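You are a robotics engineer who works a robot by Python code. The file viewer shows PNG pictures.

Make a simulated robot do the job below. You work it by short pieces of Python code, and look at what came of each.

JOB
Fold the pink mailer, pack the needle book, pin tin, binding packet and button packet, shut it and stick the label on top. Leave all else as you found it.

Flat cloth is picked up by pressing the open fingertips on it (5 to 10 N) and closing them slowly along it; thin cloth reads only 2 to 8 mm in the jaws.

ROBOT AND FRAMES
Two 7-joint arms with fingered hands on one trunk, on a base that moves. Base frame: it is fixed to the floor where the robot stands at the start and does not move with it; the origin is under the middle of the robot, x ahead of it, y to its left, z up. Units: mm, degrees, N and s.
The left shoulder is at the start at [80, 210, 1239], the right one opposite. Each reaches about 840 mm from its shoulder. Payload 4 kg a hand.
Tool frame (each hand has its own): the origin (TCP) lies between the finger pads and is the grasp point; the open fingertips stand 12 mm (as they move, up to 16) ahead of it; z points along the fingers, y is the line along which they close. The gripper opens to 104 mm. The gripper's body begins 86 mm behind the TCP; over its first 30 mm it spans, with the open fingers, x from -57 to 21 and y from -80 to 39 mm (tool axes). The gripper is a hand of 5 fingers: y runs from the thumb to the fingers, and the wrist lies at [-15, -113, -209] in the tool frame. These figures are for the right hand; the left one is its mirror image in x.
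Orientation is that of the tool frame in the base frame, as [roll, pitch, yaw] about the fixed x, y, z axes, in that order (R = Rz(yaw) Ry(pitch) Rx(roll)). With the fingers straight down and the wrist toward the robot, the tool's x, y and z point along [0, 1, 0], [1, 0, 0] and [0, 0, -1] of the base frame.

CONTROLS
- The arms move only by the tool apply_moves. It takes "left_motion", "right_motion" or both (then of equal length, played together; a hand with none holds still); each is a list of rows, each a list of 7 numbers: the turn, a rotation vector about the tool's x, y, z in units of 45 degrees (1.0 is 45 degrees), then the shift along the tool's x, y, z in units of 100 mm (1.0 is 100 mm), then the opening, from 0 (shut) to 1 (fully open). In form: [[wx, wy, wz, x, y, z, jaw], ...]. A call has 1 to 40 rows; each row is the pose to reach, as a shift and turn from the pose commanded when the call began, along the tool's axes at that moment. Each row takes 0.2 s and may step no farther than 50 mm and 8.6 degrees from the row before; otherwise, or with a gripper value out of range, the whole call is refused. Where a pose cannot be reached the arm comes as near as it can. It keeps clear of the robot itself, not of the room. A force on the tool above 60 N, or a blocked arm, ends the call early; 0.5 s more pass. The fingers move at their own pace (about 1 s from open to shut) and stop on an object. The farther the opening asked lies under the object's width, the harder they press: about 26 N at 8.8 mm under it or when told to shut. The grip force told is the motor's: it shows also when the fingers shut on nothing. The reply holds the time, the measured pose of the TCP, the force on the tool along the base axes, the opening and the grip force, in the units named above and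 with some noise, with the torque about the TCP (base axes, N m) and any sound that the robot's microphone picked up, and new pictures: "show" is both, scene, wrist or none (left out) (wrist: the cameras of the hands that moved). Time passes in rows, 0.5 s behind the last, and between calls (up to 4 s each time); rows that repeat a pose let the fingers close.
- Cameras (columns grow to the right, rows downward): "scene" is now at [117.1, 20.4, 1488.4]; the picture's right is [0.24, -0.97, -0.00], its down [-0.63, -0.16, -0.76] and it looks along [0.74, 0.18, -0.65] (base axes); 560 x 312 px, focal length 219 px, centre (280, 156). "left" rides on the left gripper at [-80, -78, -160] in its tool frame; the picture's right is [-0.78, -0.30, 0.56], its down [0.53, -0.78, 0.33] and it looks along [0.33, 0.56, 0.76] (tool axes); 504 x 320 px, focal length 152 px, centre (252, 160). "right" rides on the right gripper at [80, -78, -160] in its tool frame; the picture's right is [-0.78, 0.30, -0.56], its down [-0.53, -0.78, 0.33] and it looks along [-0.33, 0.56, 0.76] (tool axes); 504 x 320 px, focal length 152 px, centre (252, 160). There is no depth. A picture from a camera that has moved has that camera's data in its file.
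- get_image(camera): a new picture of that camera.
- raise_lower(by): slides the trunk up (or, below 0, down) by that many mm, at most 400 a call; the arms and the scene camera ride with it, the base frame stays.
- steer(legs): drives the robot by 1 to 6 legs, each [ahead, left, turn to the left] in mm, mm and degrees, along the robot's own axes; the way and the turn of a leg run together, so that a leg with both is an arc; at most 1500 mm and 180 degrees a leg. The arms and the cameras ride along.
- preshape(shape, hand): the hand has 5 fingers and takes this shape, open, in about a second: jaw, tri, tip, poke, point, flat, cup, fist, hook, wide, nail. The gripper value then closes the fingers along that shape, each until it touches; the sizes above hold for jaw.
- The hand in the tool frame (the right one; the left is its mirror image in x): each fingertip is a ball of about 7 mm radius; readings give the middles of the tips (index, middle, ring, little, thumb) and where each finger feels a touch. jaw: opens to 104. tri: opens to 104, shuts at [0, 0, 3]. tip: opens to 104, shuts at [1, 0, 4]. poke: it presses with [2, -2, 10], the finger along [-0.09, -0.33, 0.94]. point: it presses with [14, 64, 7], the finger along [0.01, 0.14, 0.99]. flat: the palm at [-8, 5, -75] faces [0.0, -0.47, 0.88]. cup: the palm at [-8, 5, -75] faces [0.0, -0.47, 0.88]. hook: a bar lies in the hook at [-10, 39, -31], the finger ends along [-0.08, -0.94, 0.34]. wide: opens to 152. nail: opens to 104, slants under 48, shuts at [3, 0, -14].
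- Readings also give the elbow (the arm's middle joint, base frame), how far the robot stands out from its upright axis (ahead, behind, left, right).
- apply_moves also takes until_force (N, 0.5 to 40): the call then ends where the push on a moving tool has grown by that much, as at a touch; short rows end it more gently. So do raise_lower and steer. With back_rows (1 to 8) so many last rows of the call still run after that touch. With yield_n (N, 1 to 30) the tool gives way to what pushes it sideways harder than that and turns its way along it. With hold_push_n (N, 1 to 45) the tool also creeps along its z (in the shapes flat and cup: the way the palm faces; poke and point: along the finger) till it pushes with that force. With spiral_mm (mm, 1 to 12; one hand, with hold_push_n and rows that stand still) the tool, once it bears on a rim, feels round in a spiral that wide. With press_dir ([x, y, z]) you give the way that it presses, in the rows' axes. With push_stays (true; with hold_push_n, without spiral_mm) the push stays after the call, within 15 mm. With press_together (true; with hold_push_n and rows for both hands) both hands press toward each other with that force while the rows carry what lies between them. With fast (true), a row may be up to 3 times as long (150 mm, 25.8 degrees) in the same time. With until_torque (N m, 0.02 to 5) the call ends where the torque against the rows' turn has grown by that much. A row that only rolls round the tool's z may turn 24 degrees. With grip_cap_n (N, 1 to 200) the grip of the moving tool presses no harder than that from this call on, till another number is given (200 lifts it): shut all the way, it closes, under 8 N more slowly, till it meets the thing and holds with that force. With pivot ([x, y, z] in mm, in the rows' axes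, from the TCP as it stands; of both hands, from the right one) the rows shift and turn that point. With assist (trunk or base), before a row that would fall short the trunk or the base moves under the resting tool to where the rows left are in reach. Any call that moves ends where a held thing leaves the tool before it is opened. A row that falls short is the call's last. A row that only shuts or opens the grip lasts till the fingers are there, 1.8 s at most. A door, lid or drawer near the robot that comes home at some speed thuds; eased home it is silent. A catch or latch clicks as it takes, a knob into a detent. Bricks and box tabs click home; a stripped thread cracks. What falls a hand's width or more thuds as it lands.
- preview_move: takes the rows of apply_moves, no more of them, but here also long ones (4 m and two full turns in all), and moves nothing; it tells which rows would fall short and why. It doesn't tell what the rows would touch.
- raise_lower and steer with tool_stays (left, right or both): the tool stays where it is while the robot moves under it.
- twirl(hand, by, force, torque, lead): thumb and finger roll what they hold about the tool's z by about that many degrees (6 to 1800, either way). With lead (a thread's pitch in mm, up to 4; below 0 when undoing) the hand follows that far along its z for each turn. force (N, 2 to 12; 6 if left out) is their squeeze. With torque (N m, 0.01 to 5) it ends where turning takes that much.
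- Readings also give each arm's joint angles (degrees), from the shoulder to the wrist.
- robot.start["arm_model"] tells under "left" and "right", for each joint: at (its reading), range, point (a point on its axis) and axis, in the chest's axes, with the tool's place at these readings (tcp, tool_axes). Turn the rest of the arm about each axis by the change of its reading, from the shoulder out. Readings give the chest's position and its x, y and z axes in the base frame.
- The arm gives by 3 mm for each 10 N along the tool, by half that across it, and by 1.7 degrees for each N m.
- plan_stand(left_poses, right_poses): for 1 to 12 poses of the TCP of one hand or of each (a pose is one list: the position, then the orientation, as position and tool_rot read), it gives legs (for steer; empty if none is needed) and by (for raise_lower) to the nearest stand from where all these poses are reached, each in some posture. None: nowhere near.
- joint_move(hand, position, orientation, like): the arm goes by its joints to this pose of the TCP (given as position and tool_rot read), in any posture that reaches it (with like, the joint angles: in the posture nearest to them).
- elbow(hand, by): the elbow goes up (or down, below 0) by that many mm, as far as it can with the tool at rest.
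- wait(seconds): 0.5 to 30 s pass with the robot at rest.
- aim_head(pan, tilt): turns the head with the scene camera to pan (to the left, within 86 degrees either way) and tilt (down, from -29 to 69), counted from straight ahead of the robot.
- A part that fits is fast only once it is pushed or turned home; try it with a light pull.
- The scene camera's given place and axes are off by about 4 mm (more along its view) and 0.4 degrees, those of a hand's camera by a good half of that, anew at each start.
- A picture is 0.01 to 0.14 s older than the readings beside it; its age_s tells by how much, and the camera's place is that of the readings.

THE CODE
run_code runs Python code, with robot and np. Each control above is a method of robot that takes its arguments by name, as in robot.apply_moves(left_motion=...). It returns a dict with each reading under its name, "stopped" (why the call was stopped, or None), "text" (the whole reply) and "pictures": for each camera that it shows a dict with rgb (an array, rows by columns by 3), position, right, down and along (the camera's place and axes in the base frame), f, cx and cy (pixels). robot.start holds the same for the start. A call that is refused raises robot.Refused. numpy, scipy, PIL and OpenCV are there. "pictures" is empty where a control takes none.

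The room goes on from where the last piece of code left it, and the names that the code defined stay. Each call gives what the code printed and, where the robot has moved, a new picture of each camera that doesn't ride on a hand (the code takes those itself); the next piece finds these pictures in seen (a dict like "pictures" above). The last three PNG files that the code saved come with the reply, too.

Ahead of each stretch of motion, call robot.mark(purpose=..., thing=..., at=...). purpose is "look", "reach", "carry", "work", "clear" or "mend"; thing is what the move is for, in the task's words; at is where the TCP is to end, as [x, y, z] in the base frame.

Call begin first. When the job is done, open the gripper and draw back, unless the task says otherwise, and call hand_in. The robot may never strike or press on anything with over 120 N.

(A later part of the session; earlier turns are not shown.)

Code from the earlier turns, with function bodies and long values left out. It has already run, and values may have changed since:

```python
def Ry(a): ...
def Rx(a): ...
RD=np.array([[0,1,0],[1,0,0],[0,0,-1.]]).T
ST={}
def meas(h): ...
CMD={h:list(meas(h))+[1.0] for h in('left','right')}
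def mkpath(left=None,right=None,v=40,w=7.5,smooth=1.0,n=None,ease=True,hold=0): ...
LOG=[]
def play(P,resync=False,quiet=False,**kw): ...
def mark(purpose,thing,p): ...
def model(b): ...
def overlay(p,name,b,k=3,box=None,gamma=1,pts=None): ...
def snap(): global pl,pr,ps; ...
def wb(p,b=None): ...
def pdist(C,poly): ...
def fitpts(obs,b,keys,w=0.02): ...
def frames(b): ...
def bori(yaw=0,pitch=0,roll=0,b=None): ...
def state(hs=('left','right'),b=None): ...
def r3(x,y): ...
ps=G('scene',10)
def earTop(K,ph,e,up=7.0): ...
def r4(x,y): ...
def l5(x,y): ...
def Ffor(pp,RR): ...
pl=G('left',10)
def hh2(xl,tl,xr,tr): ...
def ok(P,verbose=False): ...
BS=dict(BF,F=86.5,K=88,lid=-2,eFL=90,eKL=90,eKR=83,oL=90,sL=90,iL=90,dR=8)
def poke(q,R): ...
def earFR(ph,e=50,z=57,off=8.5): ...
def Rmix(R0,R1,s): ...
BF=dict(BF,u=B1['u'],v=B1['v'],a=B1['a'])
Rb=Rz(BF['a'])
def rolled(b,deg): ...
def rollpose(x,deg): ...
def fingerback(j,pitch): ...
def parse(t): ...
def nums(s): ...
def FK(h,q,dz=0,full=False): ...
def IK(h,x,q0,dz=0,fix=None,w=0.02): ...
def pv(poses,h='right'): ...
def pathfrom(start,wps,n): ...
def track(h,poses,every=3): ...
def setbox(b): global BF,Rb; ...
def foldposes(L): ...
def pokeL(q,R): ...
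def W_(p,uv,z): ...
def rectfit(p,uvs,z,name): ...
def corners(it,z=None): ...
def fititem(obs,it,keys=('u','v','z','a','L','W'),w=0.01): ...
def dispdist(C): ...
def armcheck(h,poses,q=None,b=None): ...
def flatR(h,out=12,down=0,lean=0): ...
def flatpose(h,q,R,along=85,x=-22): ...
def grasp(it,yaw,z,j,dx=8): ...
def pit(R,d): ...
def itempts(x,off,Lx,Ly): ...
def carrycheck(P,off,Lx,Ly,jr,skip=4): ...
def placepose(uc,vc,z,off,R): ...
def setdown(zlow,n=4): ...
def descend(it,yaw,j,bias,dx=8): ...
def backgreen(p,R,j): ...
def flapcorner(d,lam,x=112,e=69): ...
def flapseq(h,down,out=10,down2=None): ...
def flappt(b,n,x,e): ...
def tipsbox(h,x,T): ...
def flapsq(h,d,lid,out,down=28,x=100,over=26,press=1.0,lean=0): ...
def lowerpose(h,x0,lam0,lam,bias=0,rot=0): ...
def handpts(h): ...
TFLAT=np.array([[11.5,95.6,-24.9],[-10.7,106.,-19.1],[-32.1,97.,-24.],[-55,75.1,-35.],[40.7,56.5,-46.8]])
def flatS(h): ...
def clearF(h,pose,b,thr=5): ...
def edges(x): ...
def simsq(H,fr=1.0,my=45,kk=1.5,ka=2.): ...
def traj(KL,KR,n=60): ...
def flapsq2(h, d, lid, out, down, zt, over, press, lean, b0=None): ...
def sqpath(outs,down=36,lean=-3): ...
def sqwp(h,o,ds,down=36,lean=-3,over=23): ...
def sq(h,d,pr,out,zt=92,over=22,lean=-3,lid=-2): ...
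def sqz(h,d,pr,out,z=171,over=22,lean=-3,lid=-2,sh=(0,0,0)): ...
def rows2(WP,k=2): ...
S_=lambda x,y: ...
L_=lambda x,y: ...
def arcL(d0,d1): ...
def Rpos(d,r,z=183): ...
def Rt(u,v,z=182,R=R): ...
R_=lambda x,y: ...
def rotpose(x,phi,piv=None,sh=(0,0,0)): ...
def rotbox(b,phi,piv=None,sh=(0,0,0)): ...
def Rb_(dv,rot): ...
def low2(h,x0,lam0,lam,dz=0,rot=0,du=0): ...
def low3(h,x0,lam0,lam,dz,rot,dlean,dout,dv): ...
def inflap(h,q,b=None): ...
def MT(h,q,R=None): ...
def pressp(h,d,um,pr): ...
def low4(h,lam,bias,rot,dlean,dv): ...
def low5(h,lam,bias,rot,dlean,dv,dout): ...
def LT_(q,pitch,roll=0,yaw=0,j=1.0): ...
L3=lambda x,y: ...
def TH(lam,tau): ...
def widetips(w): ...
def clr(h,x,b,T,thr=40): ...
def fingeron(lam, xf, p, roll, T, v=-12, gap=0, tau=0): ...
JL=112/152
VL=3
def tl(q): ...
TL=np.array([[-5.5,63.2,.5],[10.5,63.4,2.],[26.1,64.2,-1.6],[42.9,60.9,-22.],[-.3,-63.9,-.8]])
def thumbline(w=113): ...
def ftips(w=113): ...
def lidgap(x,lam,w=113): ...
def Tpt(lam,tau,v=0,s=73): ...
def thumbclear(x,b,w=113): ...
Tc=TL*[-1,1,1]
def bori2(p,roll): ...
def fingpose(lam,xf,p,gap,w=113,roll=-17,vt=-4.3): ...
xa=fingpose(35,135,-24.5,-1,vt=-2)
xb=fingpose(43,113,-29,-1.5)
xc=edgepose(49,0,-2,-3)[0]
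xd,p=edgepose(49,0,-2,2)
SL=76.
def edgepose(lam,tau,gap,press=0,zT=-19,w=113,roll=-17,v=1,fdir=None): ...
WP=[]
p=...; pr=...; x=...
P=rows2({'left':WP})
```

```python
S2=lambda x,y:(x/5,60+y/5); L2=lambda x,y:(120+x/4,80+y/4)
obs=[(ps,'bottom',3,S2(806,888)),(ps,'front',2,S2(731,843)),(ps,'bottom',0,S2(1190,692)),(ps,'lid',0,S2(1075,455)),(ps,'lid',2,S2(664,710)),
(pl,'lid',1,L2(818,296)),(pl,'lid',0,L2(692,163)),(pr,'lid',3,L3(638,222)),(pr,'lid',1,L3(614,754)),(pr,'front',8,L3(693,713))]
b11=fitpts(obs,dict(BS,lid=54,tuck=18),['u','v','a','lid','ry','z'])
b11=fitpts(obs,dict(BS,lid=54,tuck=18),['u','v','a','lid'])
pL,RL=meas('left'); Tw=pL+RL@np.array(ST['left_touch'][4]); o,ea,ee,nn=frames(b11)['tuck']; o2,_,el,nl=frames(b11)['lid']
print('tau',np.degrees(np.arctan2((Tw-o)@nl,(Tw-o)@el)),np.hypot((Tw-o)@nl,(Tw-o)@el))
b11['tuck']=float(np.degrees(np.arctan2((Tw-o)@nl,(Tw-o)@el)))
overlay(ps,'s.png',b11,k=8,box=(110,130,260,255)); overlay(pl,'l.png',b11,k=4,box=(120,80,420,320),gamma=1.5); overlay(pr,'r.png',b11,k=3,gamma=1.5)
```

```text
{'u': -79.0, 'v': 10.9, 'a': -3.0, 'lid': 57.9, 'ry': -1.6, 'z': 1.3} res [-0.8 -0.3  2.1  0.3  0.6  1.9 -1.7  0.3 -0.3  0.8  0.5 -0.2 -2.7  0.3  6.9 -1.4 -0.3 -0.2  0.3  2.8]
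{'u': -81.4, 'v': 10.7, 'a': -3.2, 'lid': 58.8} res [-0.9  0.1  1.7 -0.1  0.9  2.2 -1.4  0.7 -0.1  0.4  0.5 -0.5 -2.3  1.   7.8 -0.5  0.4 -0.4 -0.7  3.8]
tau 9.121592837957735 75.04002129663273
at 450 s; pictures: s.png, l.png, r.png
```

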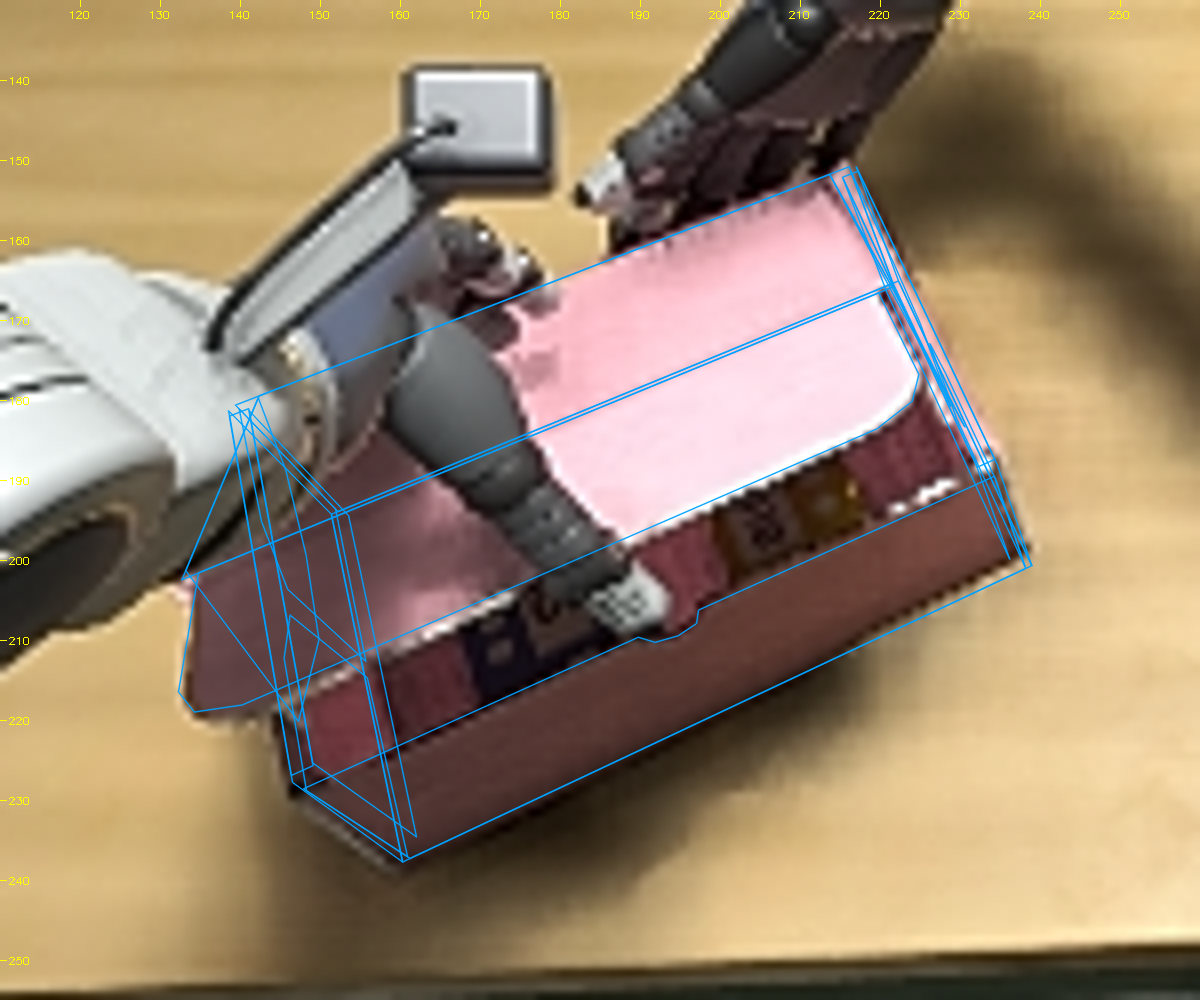

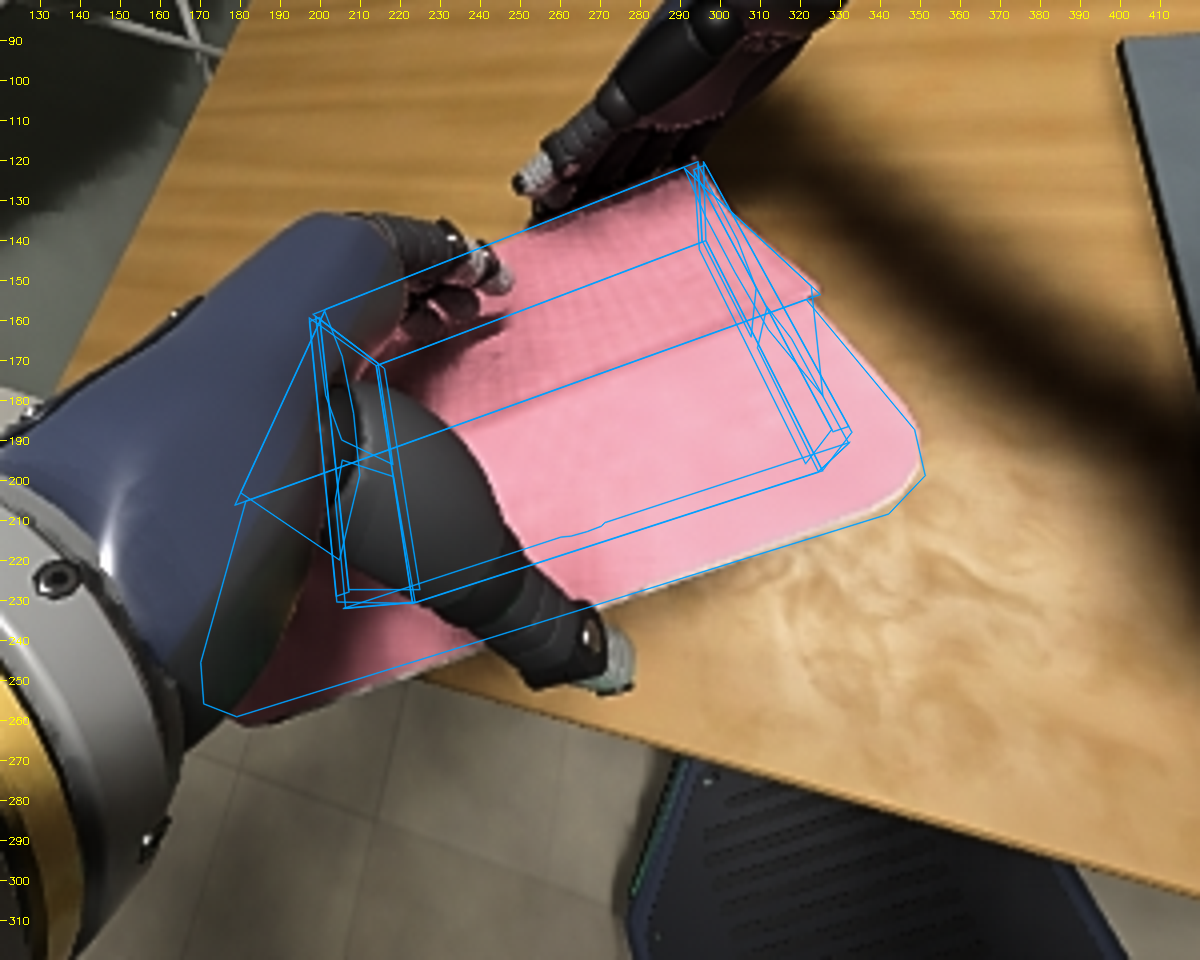

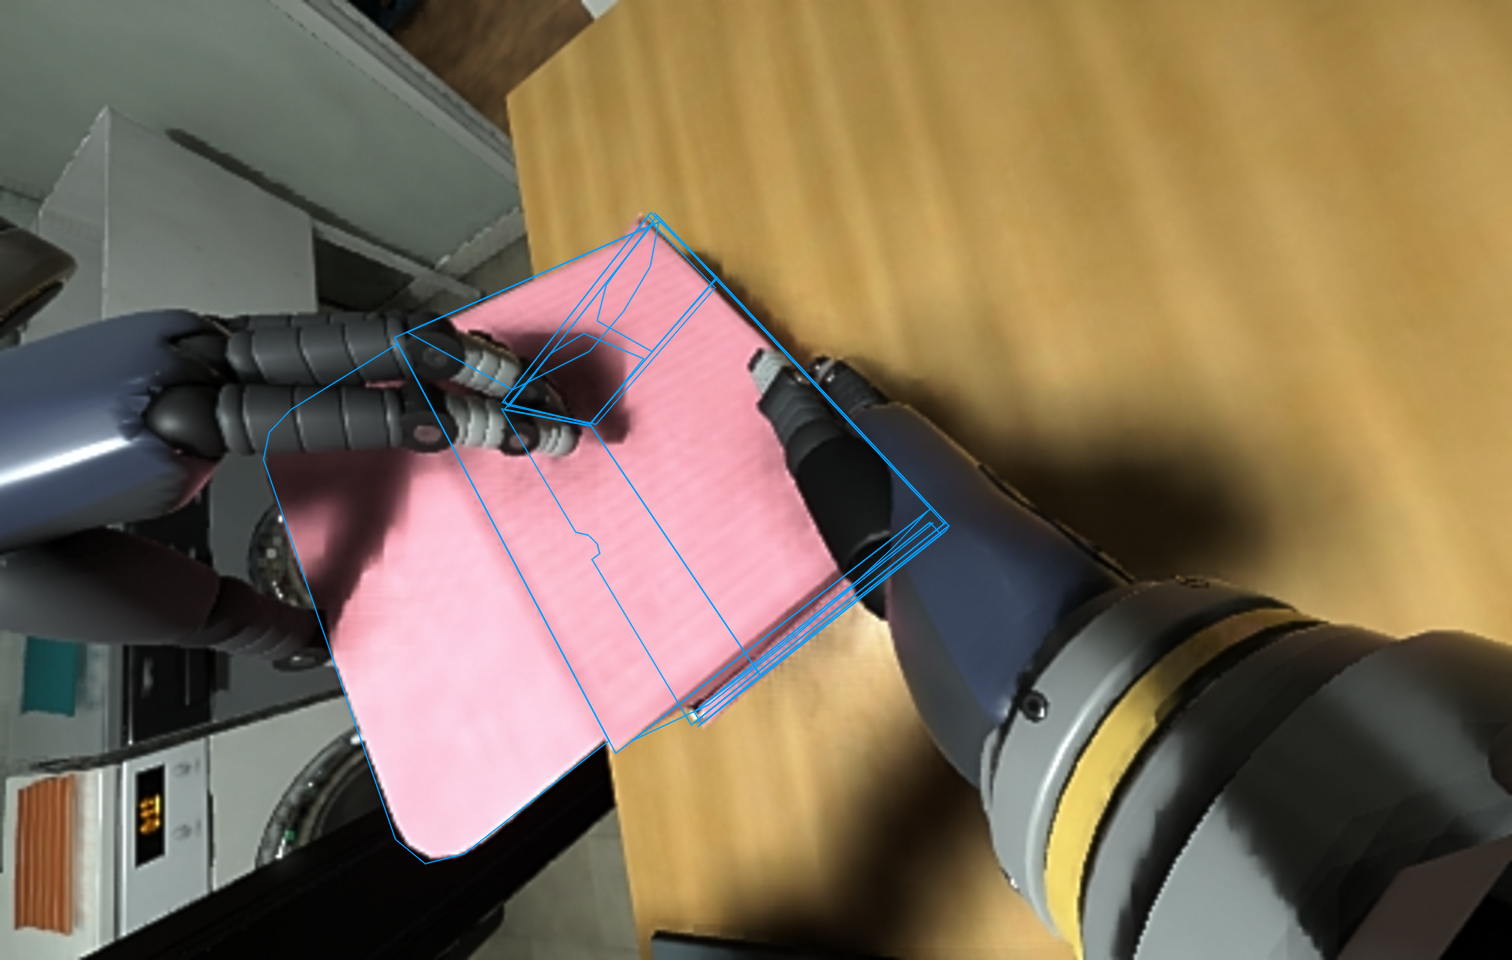

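```python
snap()
overlay(ps,'a.png',b11,k=5,box=(170,40,400,220))
overlay(pl,'b.png',b11,k=3)
overlay(pr,'c.png',b11,k=3)
print(LOG[-1])
```

```text
time: 450.1
left_position: [657.0, 369.5, 1014.8]
left_tool_rot: [-175.4, 17.3, 135.1]
left_force: [-9.2, -4.5, 7.3]
left_torque: [-0.17, 0.08, -0.16]
left_width: 113.1
left_grasp_force: 0.1
left_shape: wide
left_fingertips: [[-5.5, 63.2, 0.5], [10.9, 62.4, 0.9], [27.4, 62.7, -2.1], [42.9, 60.9, -22.0], [1.3, -66.9, -2.0]]
left_touch: [-, -, -, -, [0.0, -55.5, -20.2]]
left_joint angles: [33.3, 65.1, -78.3, 115.8, 42.9, -87.3, 79.1]
left_elbow: [307.9, 528.1, 1107.8]
right_position: [755.9, 358.9, 955.0]
right_tool_rot: [-130.1, -40.6, 136.8]
right_force: [5.8, 4.0, -1.2]
right_torque: [0.07, -0.29, -0.29]
right_width: 0.1
right_grasp_force: 0.0
right_shape: flat
right_fingertips: [[10.8, 97.9, -26.9], [-11.2, 107.0, -20.7], [-33.2, 98.5, -25.0], [-55.2, 76.5, -38.7], [40.7, 56.5, -46.8]]
right_touch: [[11.3, 95.3, -23.1], [-9.8, 102.6, -14.8], -, [-54.9, 73.9, -33.8], -]
right_joint angles: [10.8, 56.2, -30.4, 46.3, 67.6, -103.8, 10.6]
right_elbow: [757.7, 71.8, 1057.5]
left joints allow a turn about the tool's z of: [230.0, -100.0]
trunk travel left (down, up): [-612.0, 228.0]
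robot x, y, heading: [348.8, 52.5, 43.0]
stands out: [654.0, 270.0, 448.0, 329.0]
chest position: [350.5, 52.9, 1238.9]
chest axes: [[0.7311, 0.6822, -0.0018], [-0.6822, 0.7311, -0.0005], [0.001, 0.0016, 1.0]]
head pan, tilt: [-32.1, 51.9]
at 450 s; pictures: a.png, b.png, c.png
```

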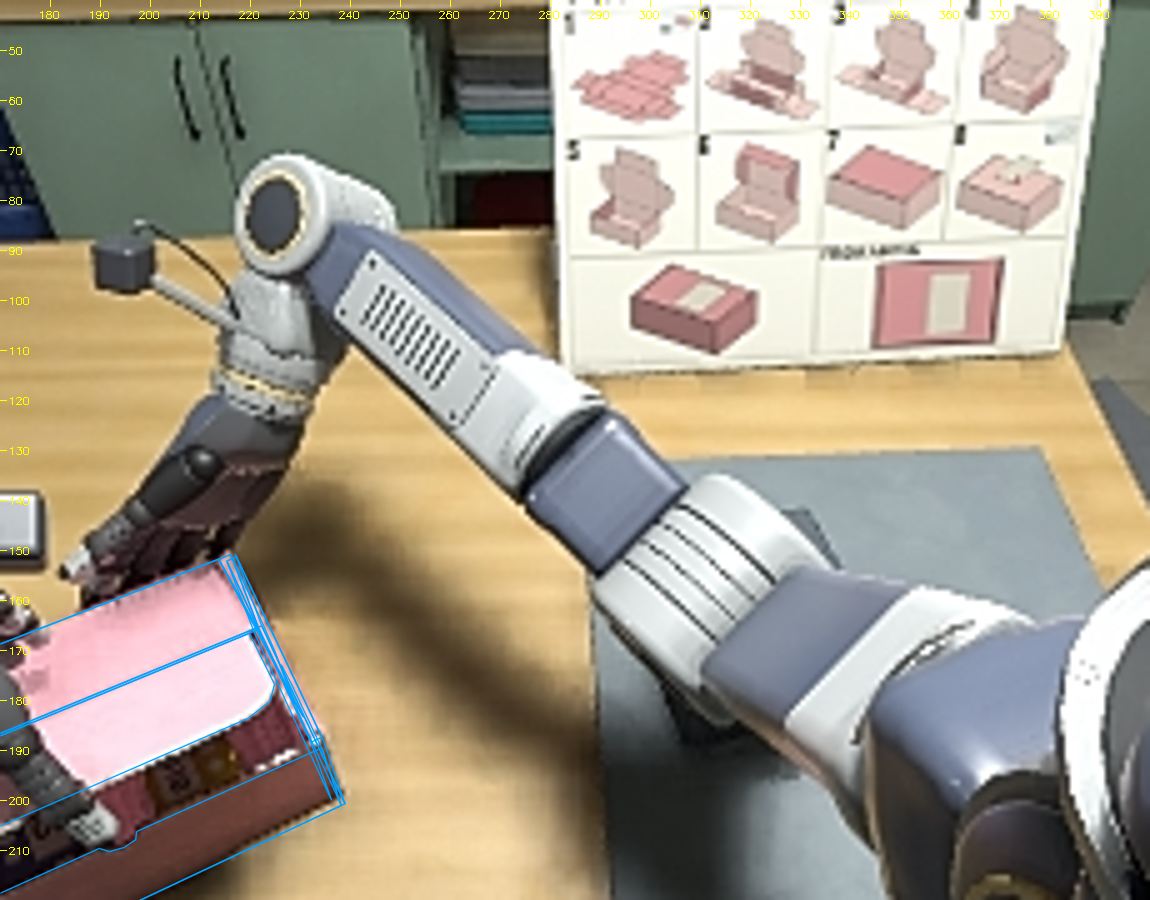

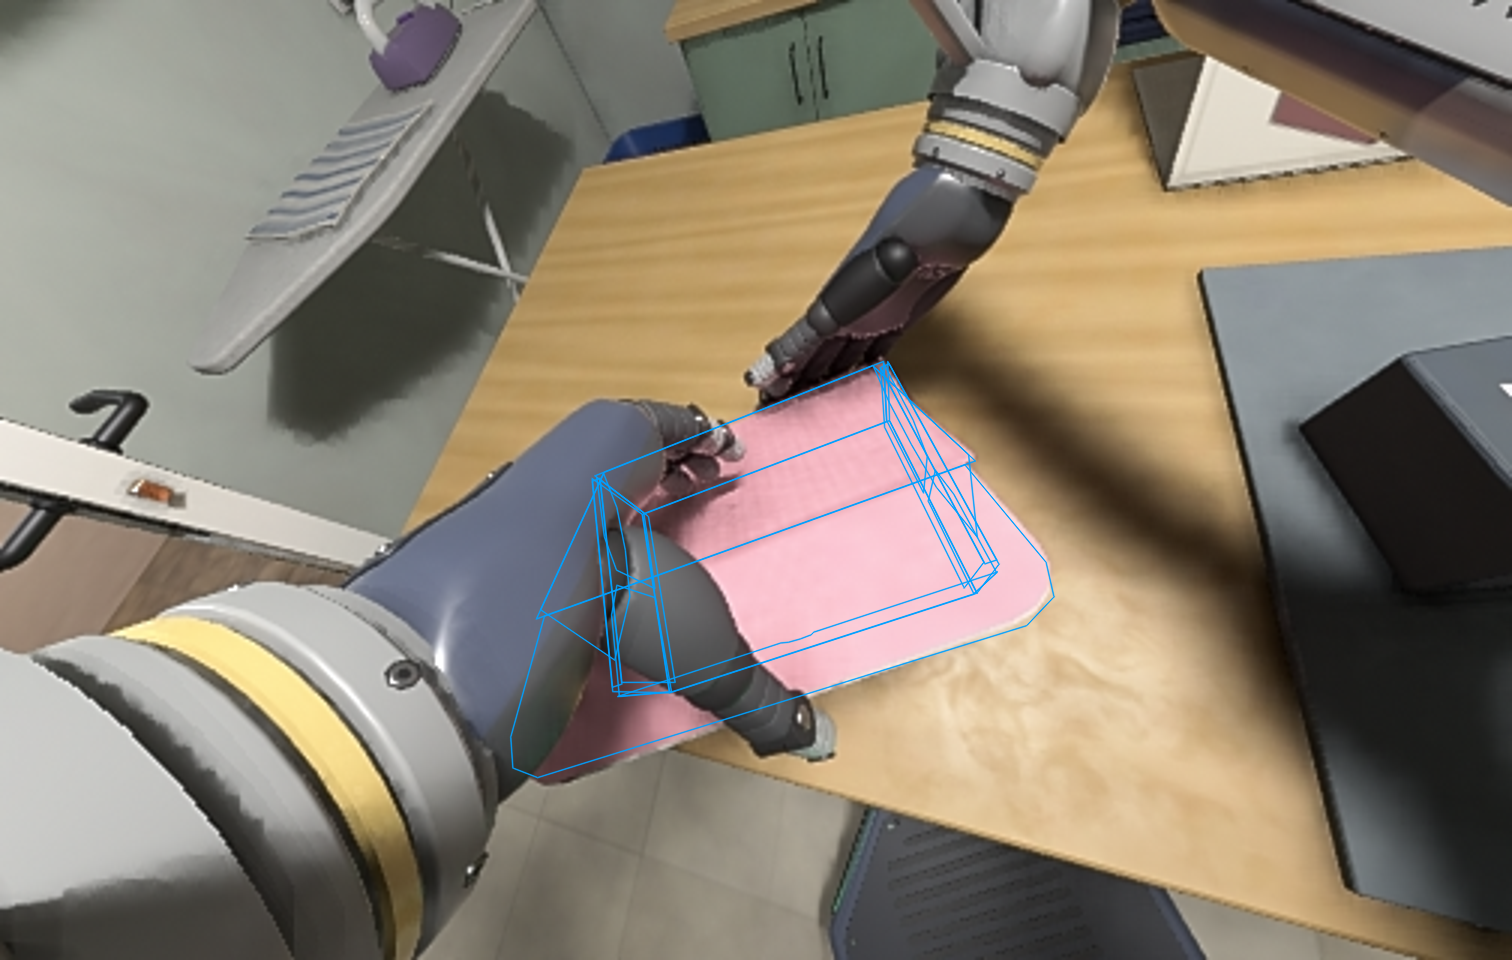

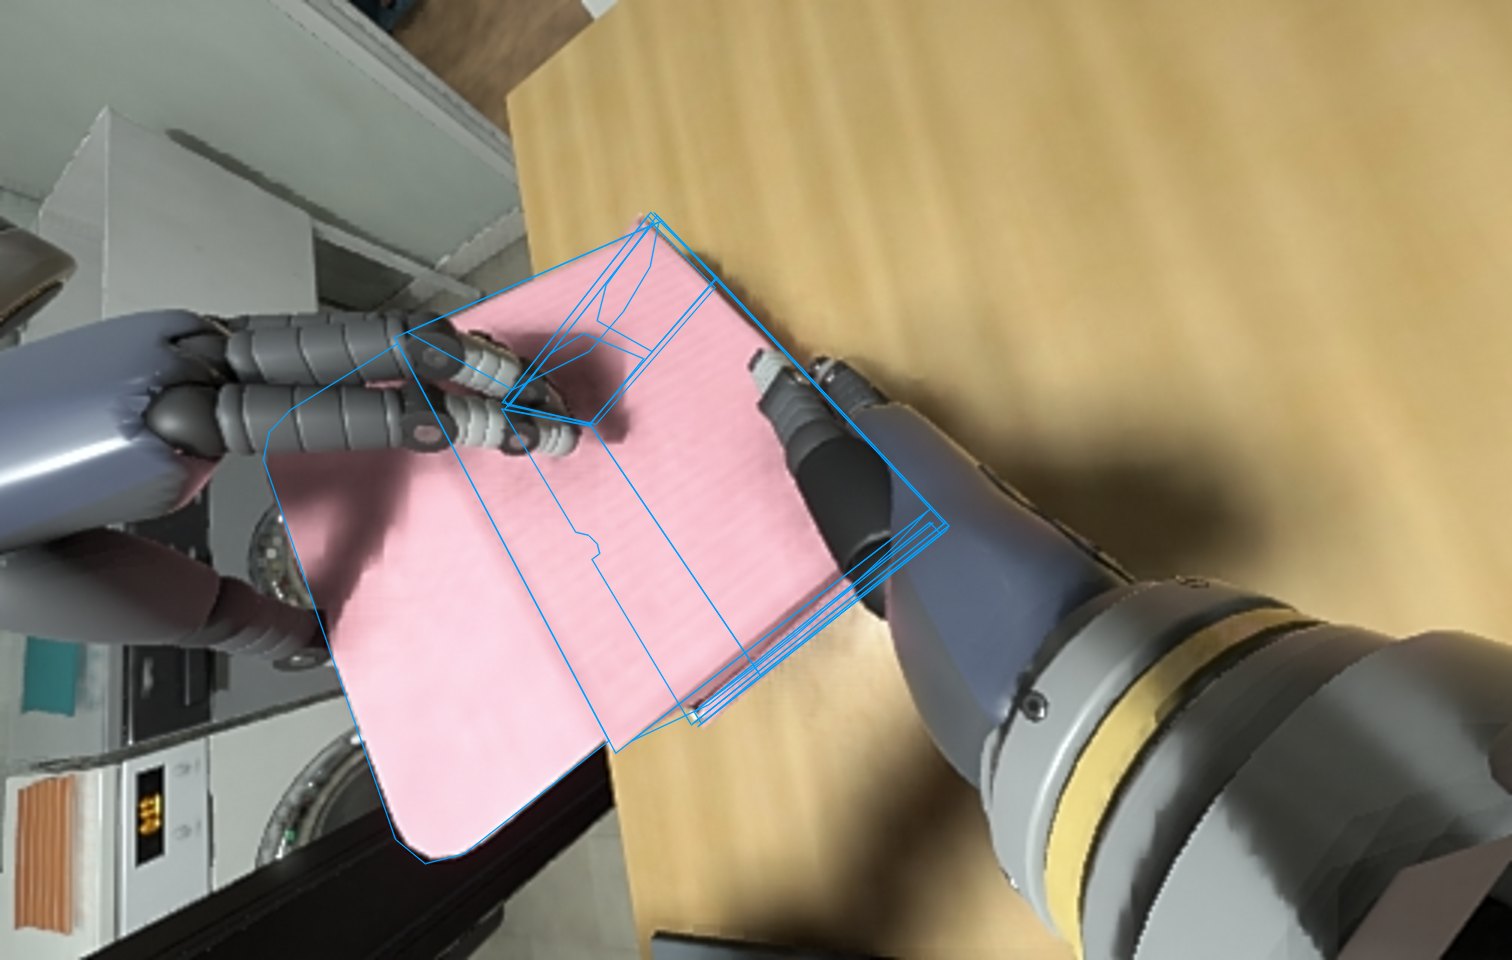

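```python
setbox(b11); BS.update(lid=58,tuck=10)
state()
xl=[CMD['left'][0].copy(),CMD['left'][1],CMD['left'][2]]; xr=[CMD['right'][0].copy(),CMD['right'][1],CMD['right'][2]]
dl=Rb@np.array([np.cos(np.radians(27)),0,-np.sin(np.radians(27))]); dr=Rb@np.array([-1,0,0])
P={'left':[[xl[0]+dl*s,xl[1],xl[2]] for s in (1,3,6,9,11,12)],'right':[[xr[0]+dr*s,xr[1],xr[2]] for s in (2,4,5.5,6,6,6)]}
mark('work','fold the tuck flap of the mailer lid',P['left'][-1][0])
if ok(P):
    r=play(P); state()
    snap(); overlay(pl,'b.png',b11,k=3); overlay(pr,'c.png',b11,k=3)
```

```text
left tips [[1.1, -8.0, 159.6], [-1.2, 7.4, 154.4], [-2.3, 24.0, 152.3], [-4.4, 44.6, 166.8], [-128.8, -10.0, 169.9]] 
   touch [None, None, None, None, [-116.4, -4.9, 186.8]] Fbox [-10.    2.4   7.3]
right tips [[84.4, -22.6, 66.8], [86.7, -32.0, 44.2], [87.4, -54.8, 36.9], [87.9, -88.4, 42.1], [73.9, -30.3, 120.1]] 
   touch [[79.8, -22.5, 66.8], [79.3, -31.6, 44.8], None, [82.4, -88.1, 41.4], None] Fbox [ 7.  -0.6 -1.2]
t 451.8 stopped: None
  left p [-128.8    6.2  158.9] err [ 2.  -0.8  1.7] aerr 0.4 F [-6.1  1.   6.1] T [ 0.04 -0.19 -0.1 ] w 114.5 g 5.1 q [ 33.  65. -79. 114.  42. -85.  78.] elb [-294.  356.  255.]
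  right p [-83.7 -67.4 104.9] err [ 4.7 -0.8 -0.4] aerr 1.5 F [ 9.  -2.1  0.2] T [-0.1  -0.4  -0.43] w 95.9 g 0.0 q [  12.   55.  -30.   49.   67. -104.   12.] elb [-277. -284.  203.]
  > left_touch: [-, [13.0, 59.1, 5.1], [28.9, 60.2, 1.7], -, [-0.2, -57.2, -16.0]]
  > right_touch: [[12.0, 90.6, -18.9], [-10.0, 86.1, -20.8], -, [-54.5, 70.0, -29.9], -]
  > left joints allow a turn about the tool's z of: [220.0, -110.0]
  > right joints allow a turn about the tool's z of: [80.0, -50.0]
left tips [[16.3, -7.7, 154.1], [15.3, 7.7, 148.7], [15.2, 23.9, 148.1], [10.5, 44.9, 161.4], [-112.1, -12.2, 162.5]] 
   touch [None, [10.3, 8.2, 144.6], [10.1, 24.4, 143.0], None, [-103.2, -6.8, 176.7]] Fbox [-6.1  0.6  6.1]
right tips [[74.4, -23.0, 69.0], [76.8, -32.7, 44.6], [79.3, -56.1, 39.4], [76.9, -88.1, 42.7], [69.1, -30.6, 120.5]] 
   touch [[69.3, -23.6, 68.4], [70.2, -43.4, 57.6], None, [72.3, -89.1, 42.4], None] Fbox [ 9.1 -1.6  0.2]
at 452 s; pictures: scene, b.png, c.png
```

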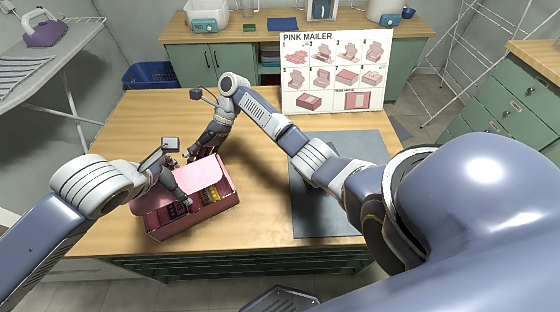

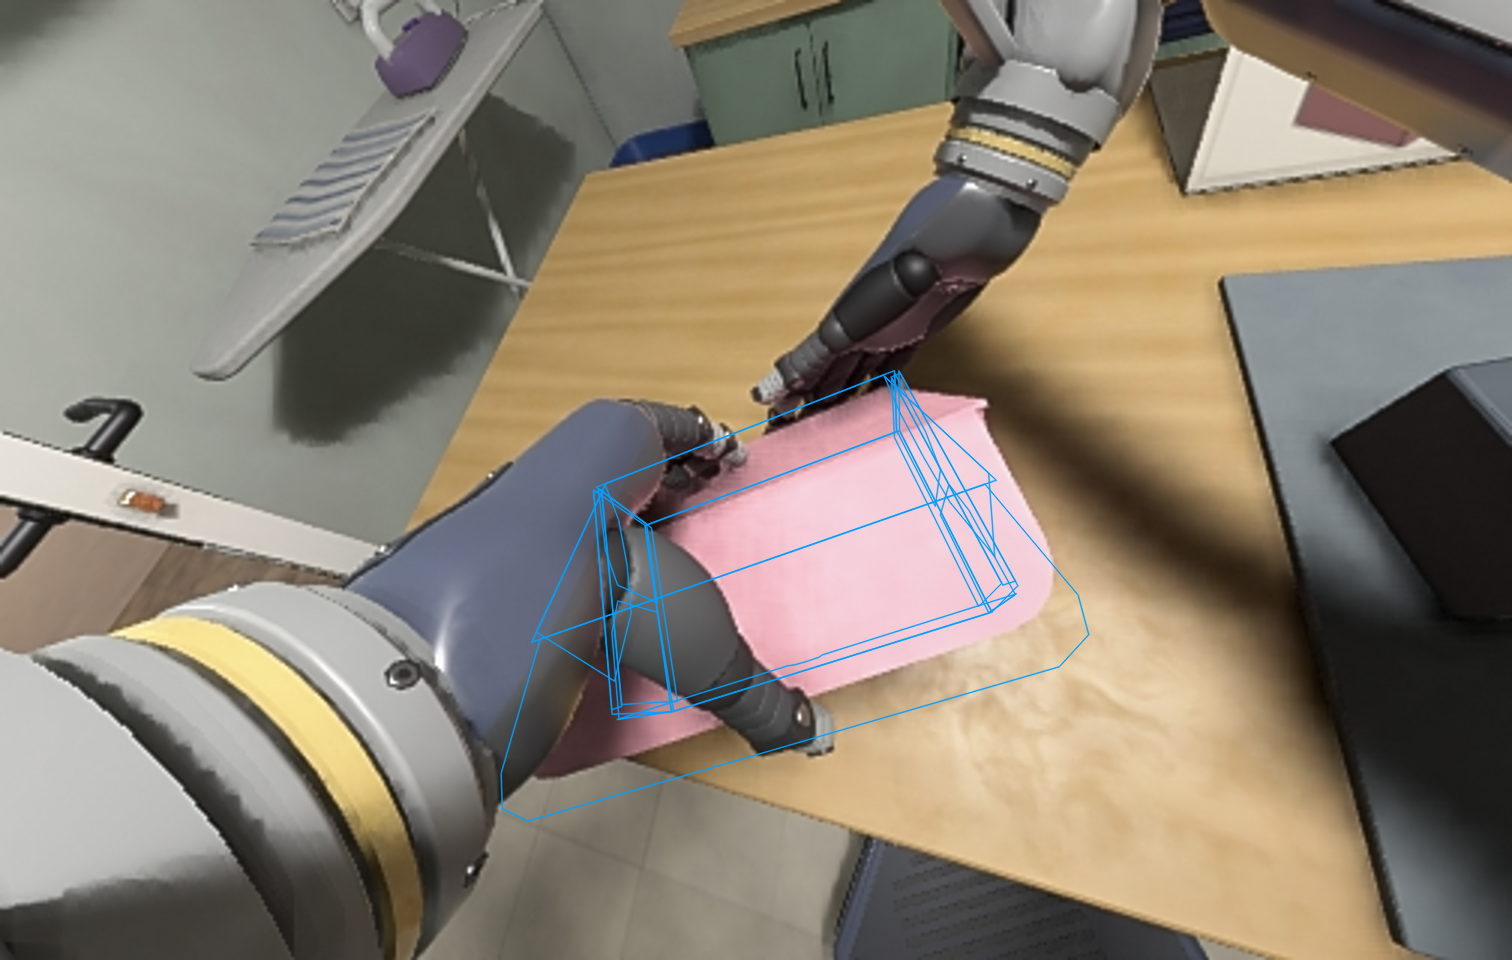

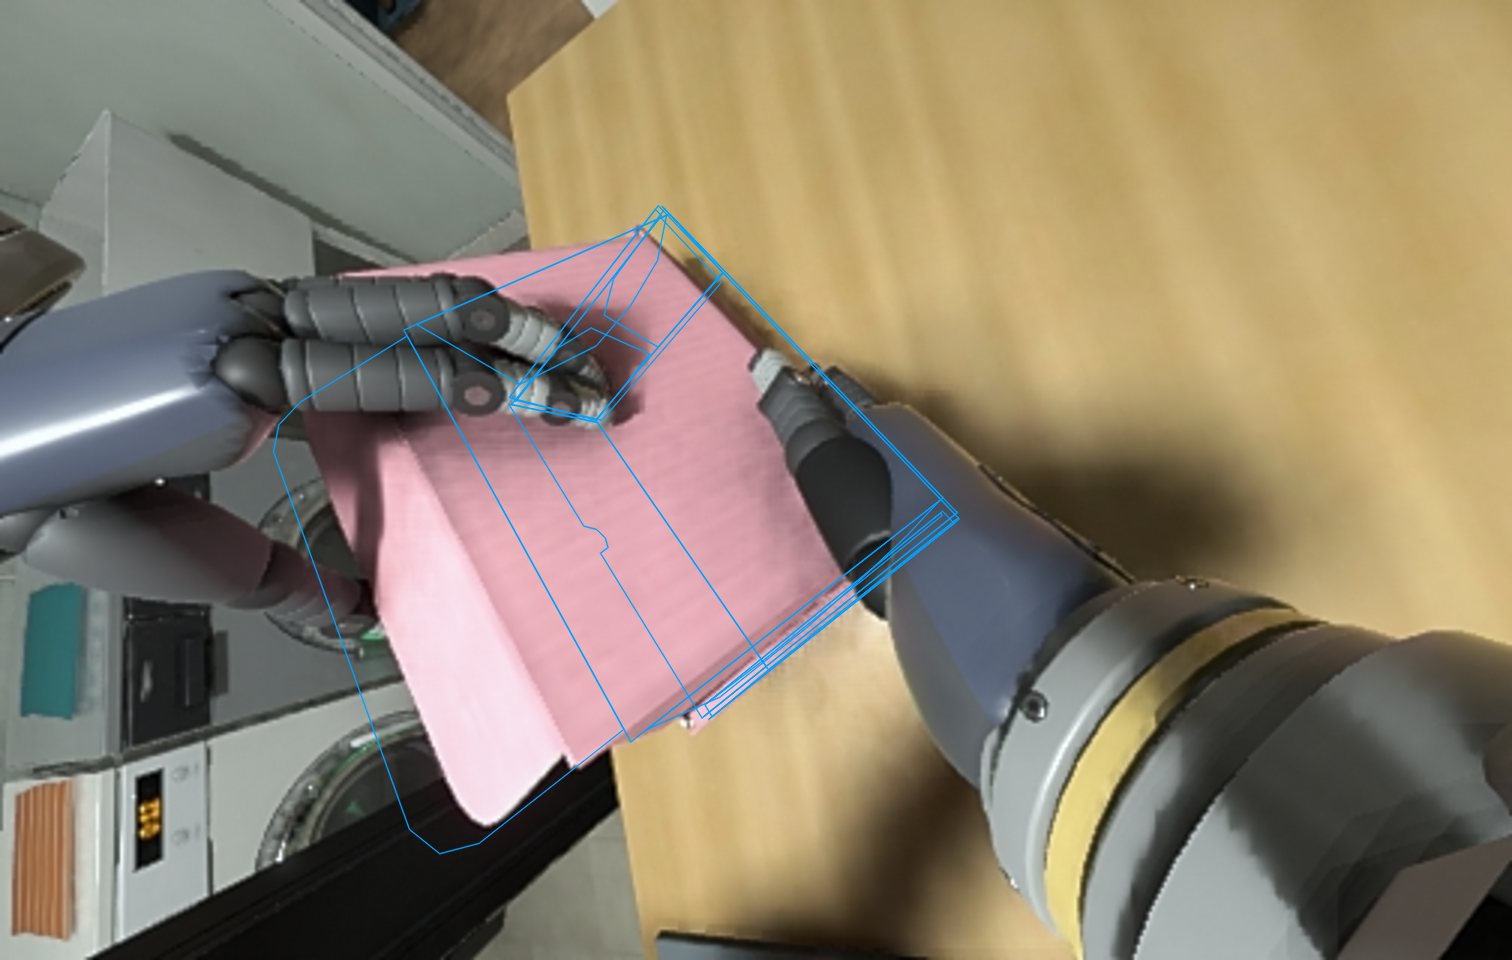

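```python
b12=dict(b11,u=b11['u']-9,lid=44,tuck=55)
overlay(ps,'a.png',None,k=8,box=(120,130,250,250))
overlay(ps,'b.png',b12,k=8,box=(120,130,250,250))
overlay(pr,'c.png',b12,k=3)
```

```text
at 452 s; pictures: a.png, b.png, c.png
```

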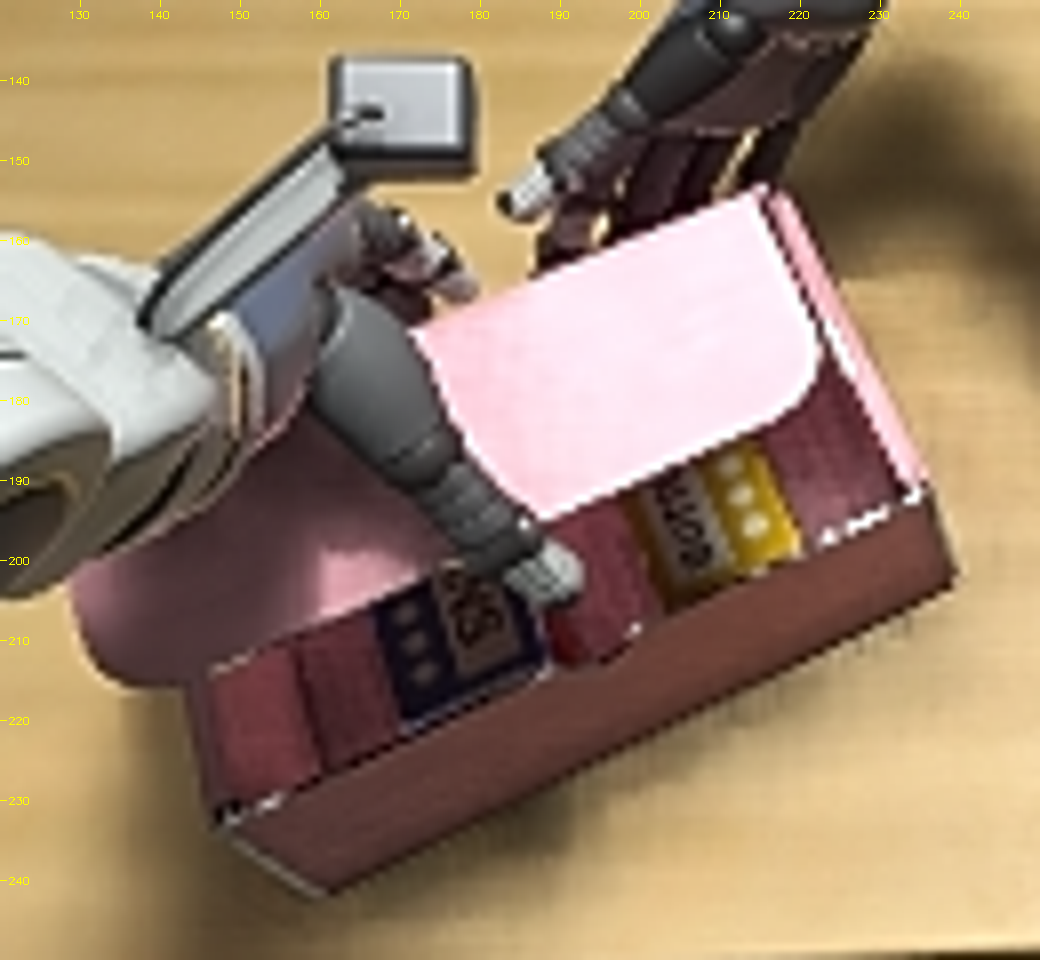

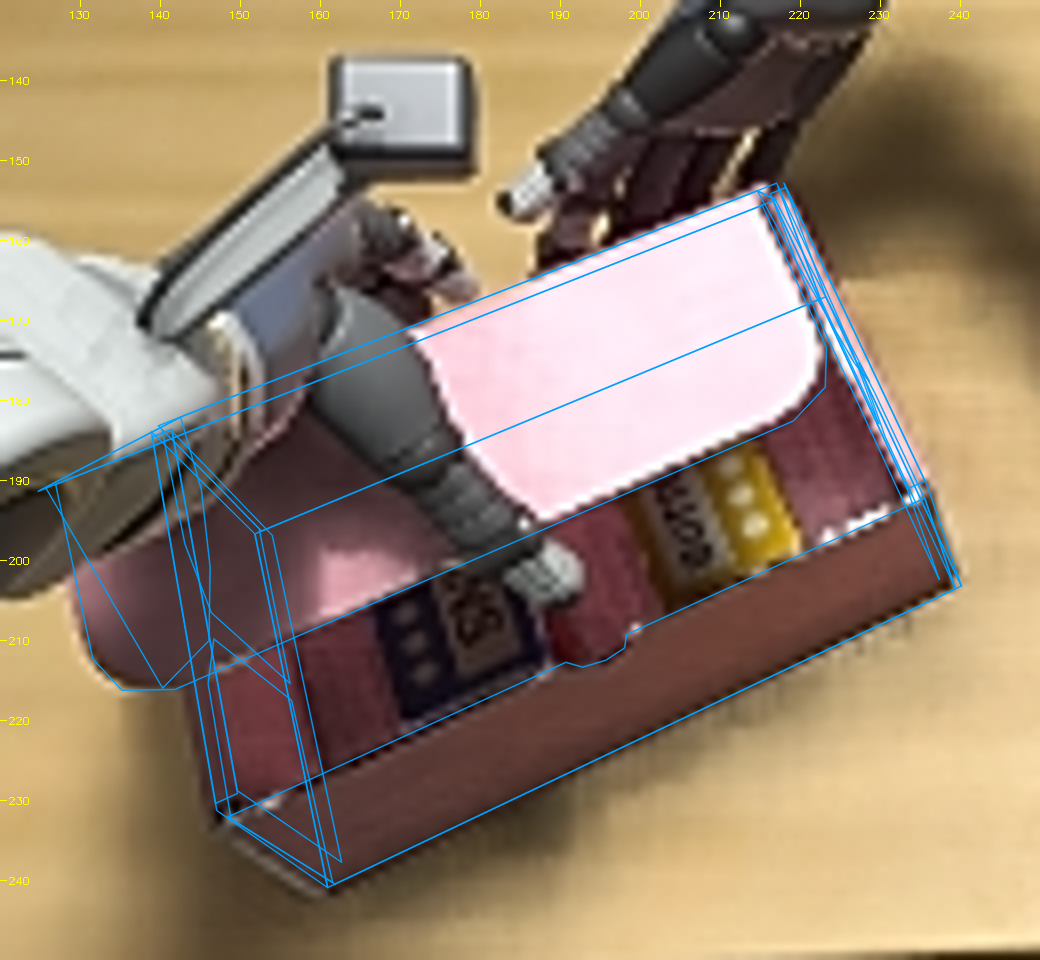

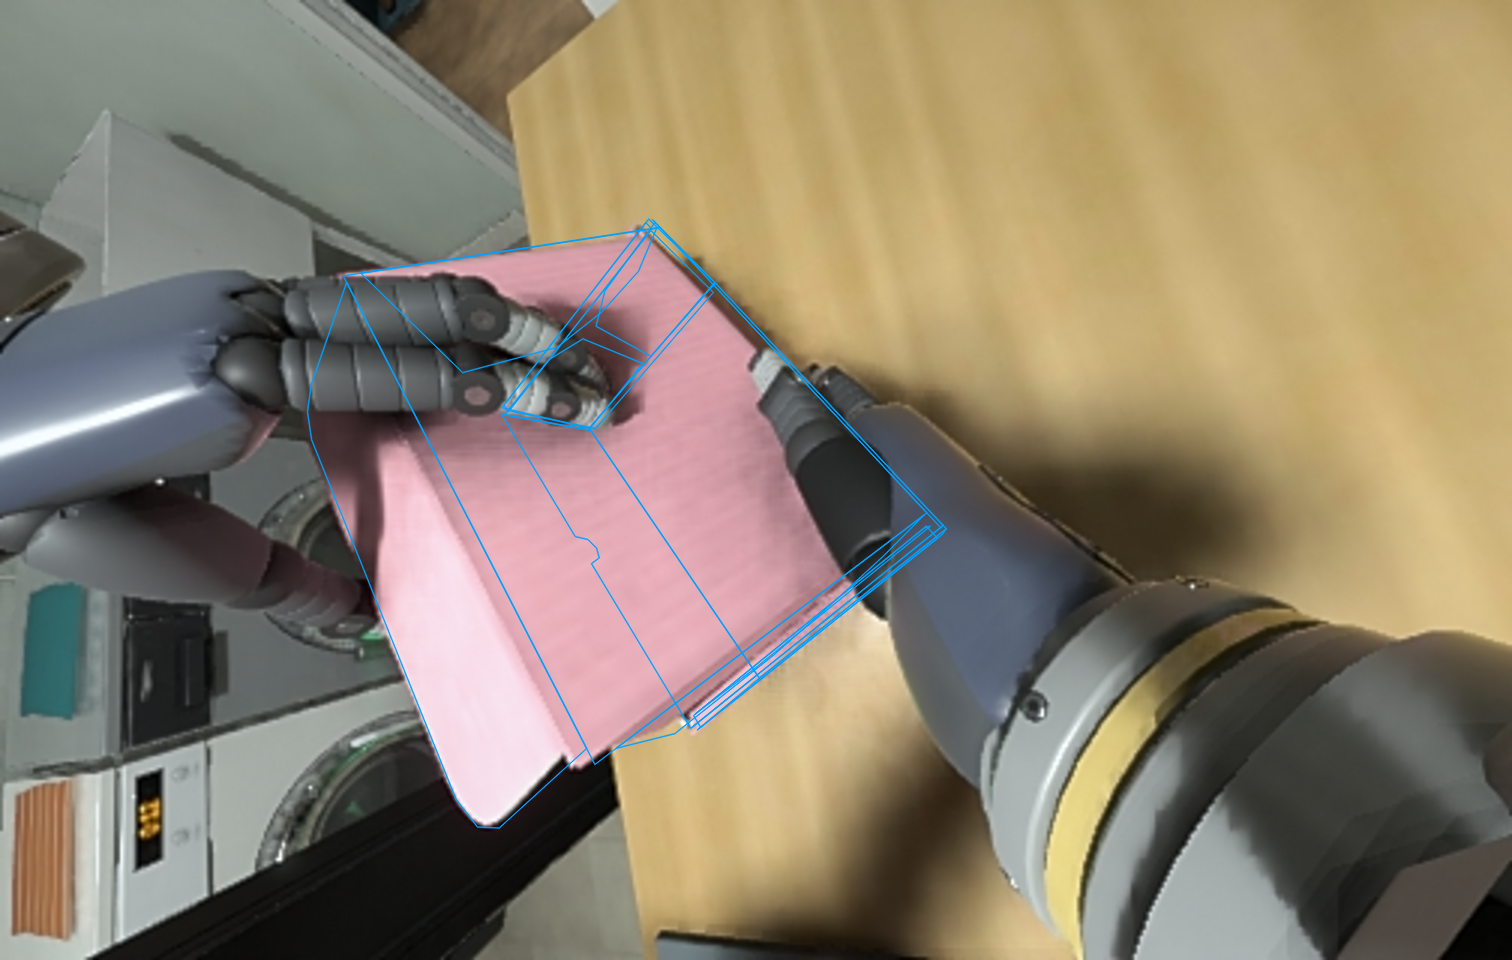

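```python
S=lambda x,y,k=8,o=(120,130):(o[0]+x/k,o[1]+y/k)
K3=lambda x,y:(x/3,y/3)
obs=[(ps,'bottom',0,S(957,580)),(ps,'bottom',3,S(328,893)),(ps,'front',2,S(222,821)),(ps,'front',8,S(926,495)),(ps,'tuck',0,S(758,196)),
     (pr,'lid',3,K3(643,231)),(pr,'lid',1,K3(578,768)),(pr,'tuck',0,K3(566,752)),(pr,'front',8,K3(688,724)),(pl,'lid',1,K3(987,400))]
b12=fitpts(obs,b12,['u','v','a','lid'])
setbox(b12); BS.update(lid=b12['lid'])
state()
p,R=meas('left'); Tc=p+R@np.array(ST['left_touch'][4]); print('T',wb(Tc,BF).round(1))
def lamtau(T,L=148,s=SL):
    d=np.array([T[0]-79.3,T[2]-78.5]); r=np.hypot(*d); tau=np.degrees(np.arccos((r*r-L*L-s*s)/(2*L*s))); 
    return np.degrees(np.arctan2(-d[0],d[1]))-np.degrees(np.arctan2(s*np.sin(np.radians(tau)),L+s*np.cos(np.radians(tau)))),tau
print(lamtau(wb(Tc,BF)))
print('cmd gap',lidgap(CMD['left'],b12['lid']),'T in cmd tool',(CMD['left'][1].T@(Tc-CMD['left'][0])).round(1))
Rc=Rb.T@CMD['left'][1]; print(Rc.round(2))
for lam,tau in((44,55),(45,68),(46.5,82),(48,95),(50,106),(52,107)):
    x,pp=edgepose(lam,tau,-5,0,zT=-16,v=-5); print(lam,tau,'pitch',round(pp,1),'tcp',wb(x[0],BF).round(1),'T',wb(Tpt(lam,tau,0,SL),BF).round(1),'xf',round(lidgap(x,lam)[1]),'thumbtip',wb(x[0]+x[1]@thumbline()[0][0],BF).round(1),thumbclear(x,dict(BS,lid=lam,tuck=tau),113))
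overlay(pl,'b.png',dict(b12,tuck=52),k=3)
```

```text
{'u': -94.8, 'v': 12.2, 'a': -3.3, 'lid': 41.1} res [ 0.6  2.2 -0.4  0.9  0.3  1.2 -0.1  1.9 -0.6 -0.2  3.5  0.3  0.5 -0.3  1.8 -0.5 -1.8  2.1  0.2  0.1]
left tips [[29.8, -8.5, 154.1], [28.7, 6.9, 148.7], [28.6, 23.2, 148.1], [23.9, 44.1, 161.4], [-98.6, -13.2, 162.5]] 
   touch [None, [23.8, 7.4, 144.6], [23.5, 23.6, 143.0], None, [-89.7, -7.8, 176.7]] Fbox [-6.1  0.6  6.1]
right tips [[87.9, -23.6, 69.0], [90.3, -33.3, 44.6], [92.9, -56.7, 39.4], [90.5, -88.7, 42.7], [82.6, -31.2, 120.5]] 
   touch [[82.8, -24.2, 68.4], [83.8, -44.0, 57.6], None, [85.9, -89.7, 42.4], None] Fbox [ 9.1 -1.5  0.2]
T [-89.7  -7.8 176.7]
(np.float64(39.758413750437384), np.float64(62.063589454837484))
cmd gap (np.float64(-4.825503081440923), np.float64(84.20558274415303)) T in cmd tool [ -1.5 -55.5 -17.2]
[[-0.09  0.99 -0.05]
 [ 0.95  0.08 -0.3 ]
 [-0.29 -0.07 -0.95]]
44 55 pitch -4.3 tcp [-43.8  -9.9 156. ] T [-98.3   0.  176.2] xf 88 thumbtip [-107.5   -9.7  161.6] {'tuck': (1.0, -18), 'lid': (57.4, -77), 'front': (79.8, -1)}
45 68 pitch 1.4 tcp [-39.2  -9.9 141.9] T [-95.4  -0.  156.5] xf 79 thumbtip [-103.1   -9.7  141.1] {'tuck': (0.9, -18), 'lid': (48.6, -80), 'front': (58.9, -1)}
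46.5 82 pitch 5.7 tcp [-30.8  -9.9 125.6] T [-88.   0. 136.] xf 65 thumbtip [-94.5  -9.7 120. ] {'tuck': (0.6, -18), 'lid': (35.4, -87), 'front': (36.2, -1)}
48 95 pitch 7.5 tcp [-19.7  -9.9 111. ] T [-77.2  -0.  119.5] xf 48 thumbtip [-83.1  -9.7 103.4] {'tuck': (0.1, -20), 'lid': (19.2, -90), 'front': (17.4, -1)}
50 106 pitch 7.9 tcp [-8.4 -9.9 98.5] T [-65.9   0.  106.7] xf 31 thumbtip [-71.8  -9.7  90.5] {'tuck': (-0.5, -20), 'lid': (2.6, -93), 'front': (6.7, -1)}
52 107 pitch 9.7 tcp [-7.8 -9.9 94.8] T [-65.6   0.  101.2] xf 30 thumbtip [-71.   -9.7  84.8] {'tuck': (-0.5, -20), 'lid': (1.0, -93), 'front': (3.0, -1)}
at 452 s; pictures: b.png
```

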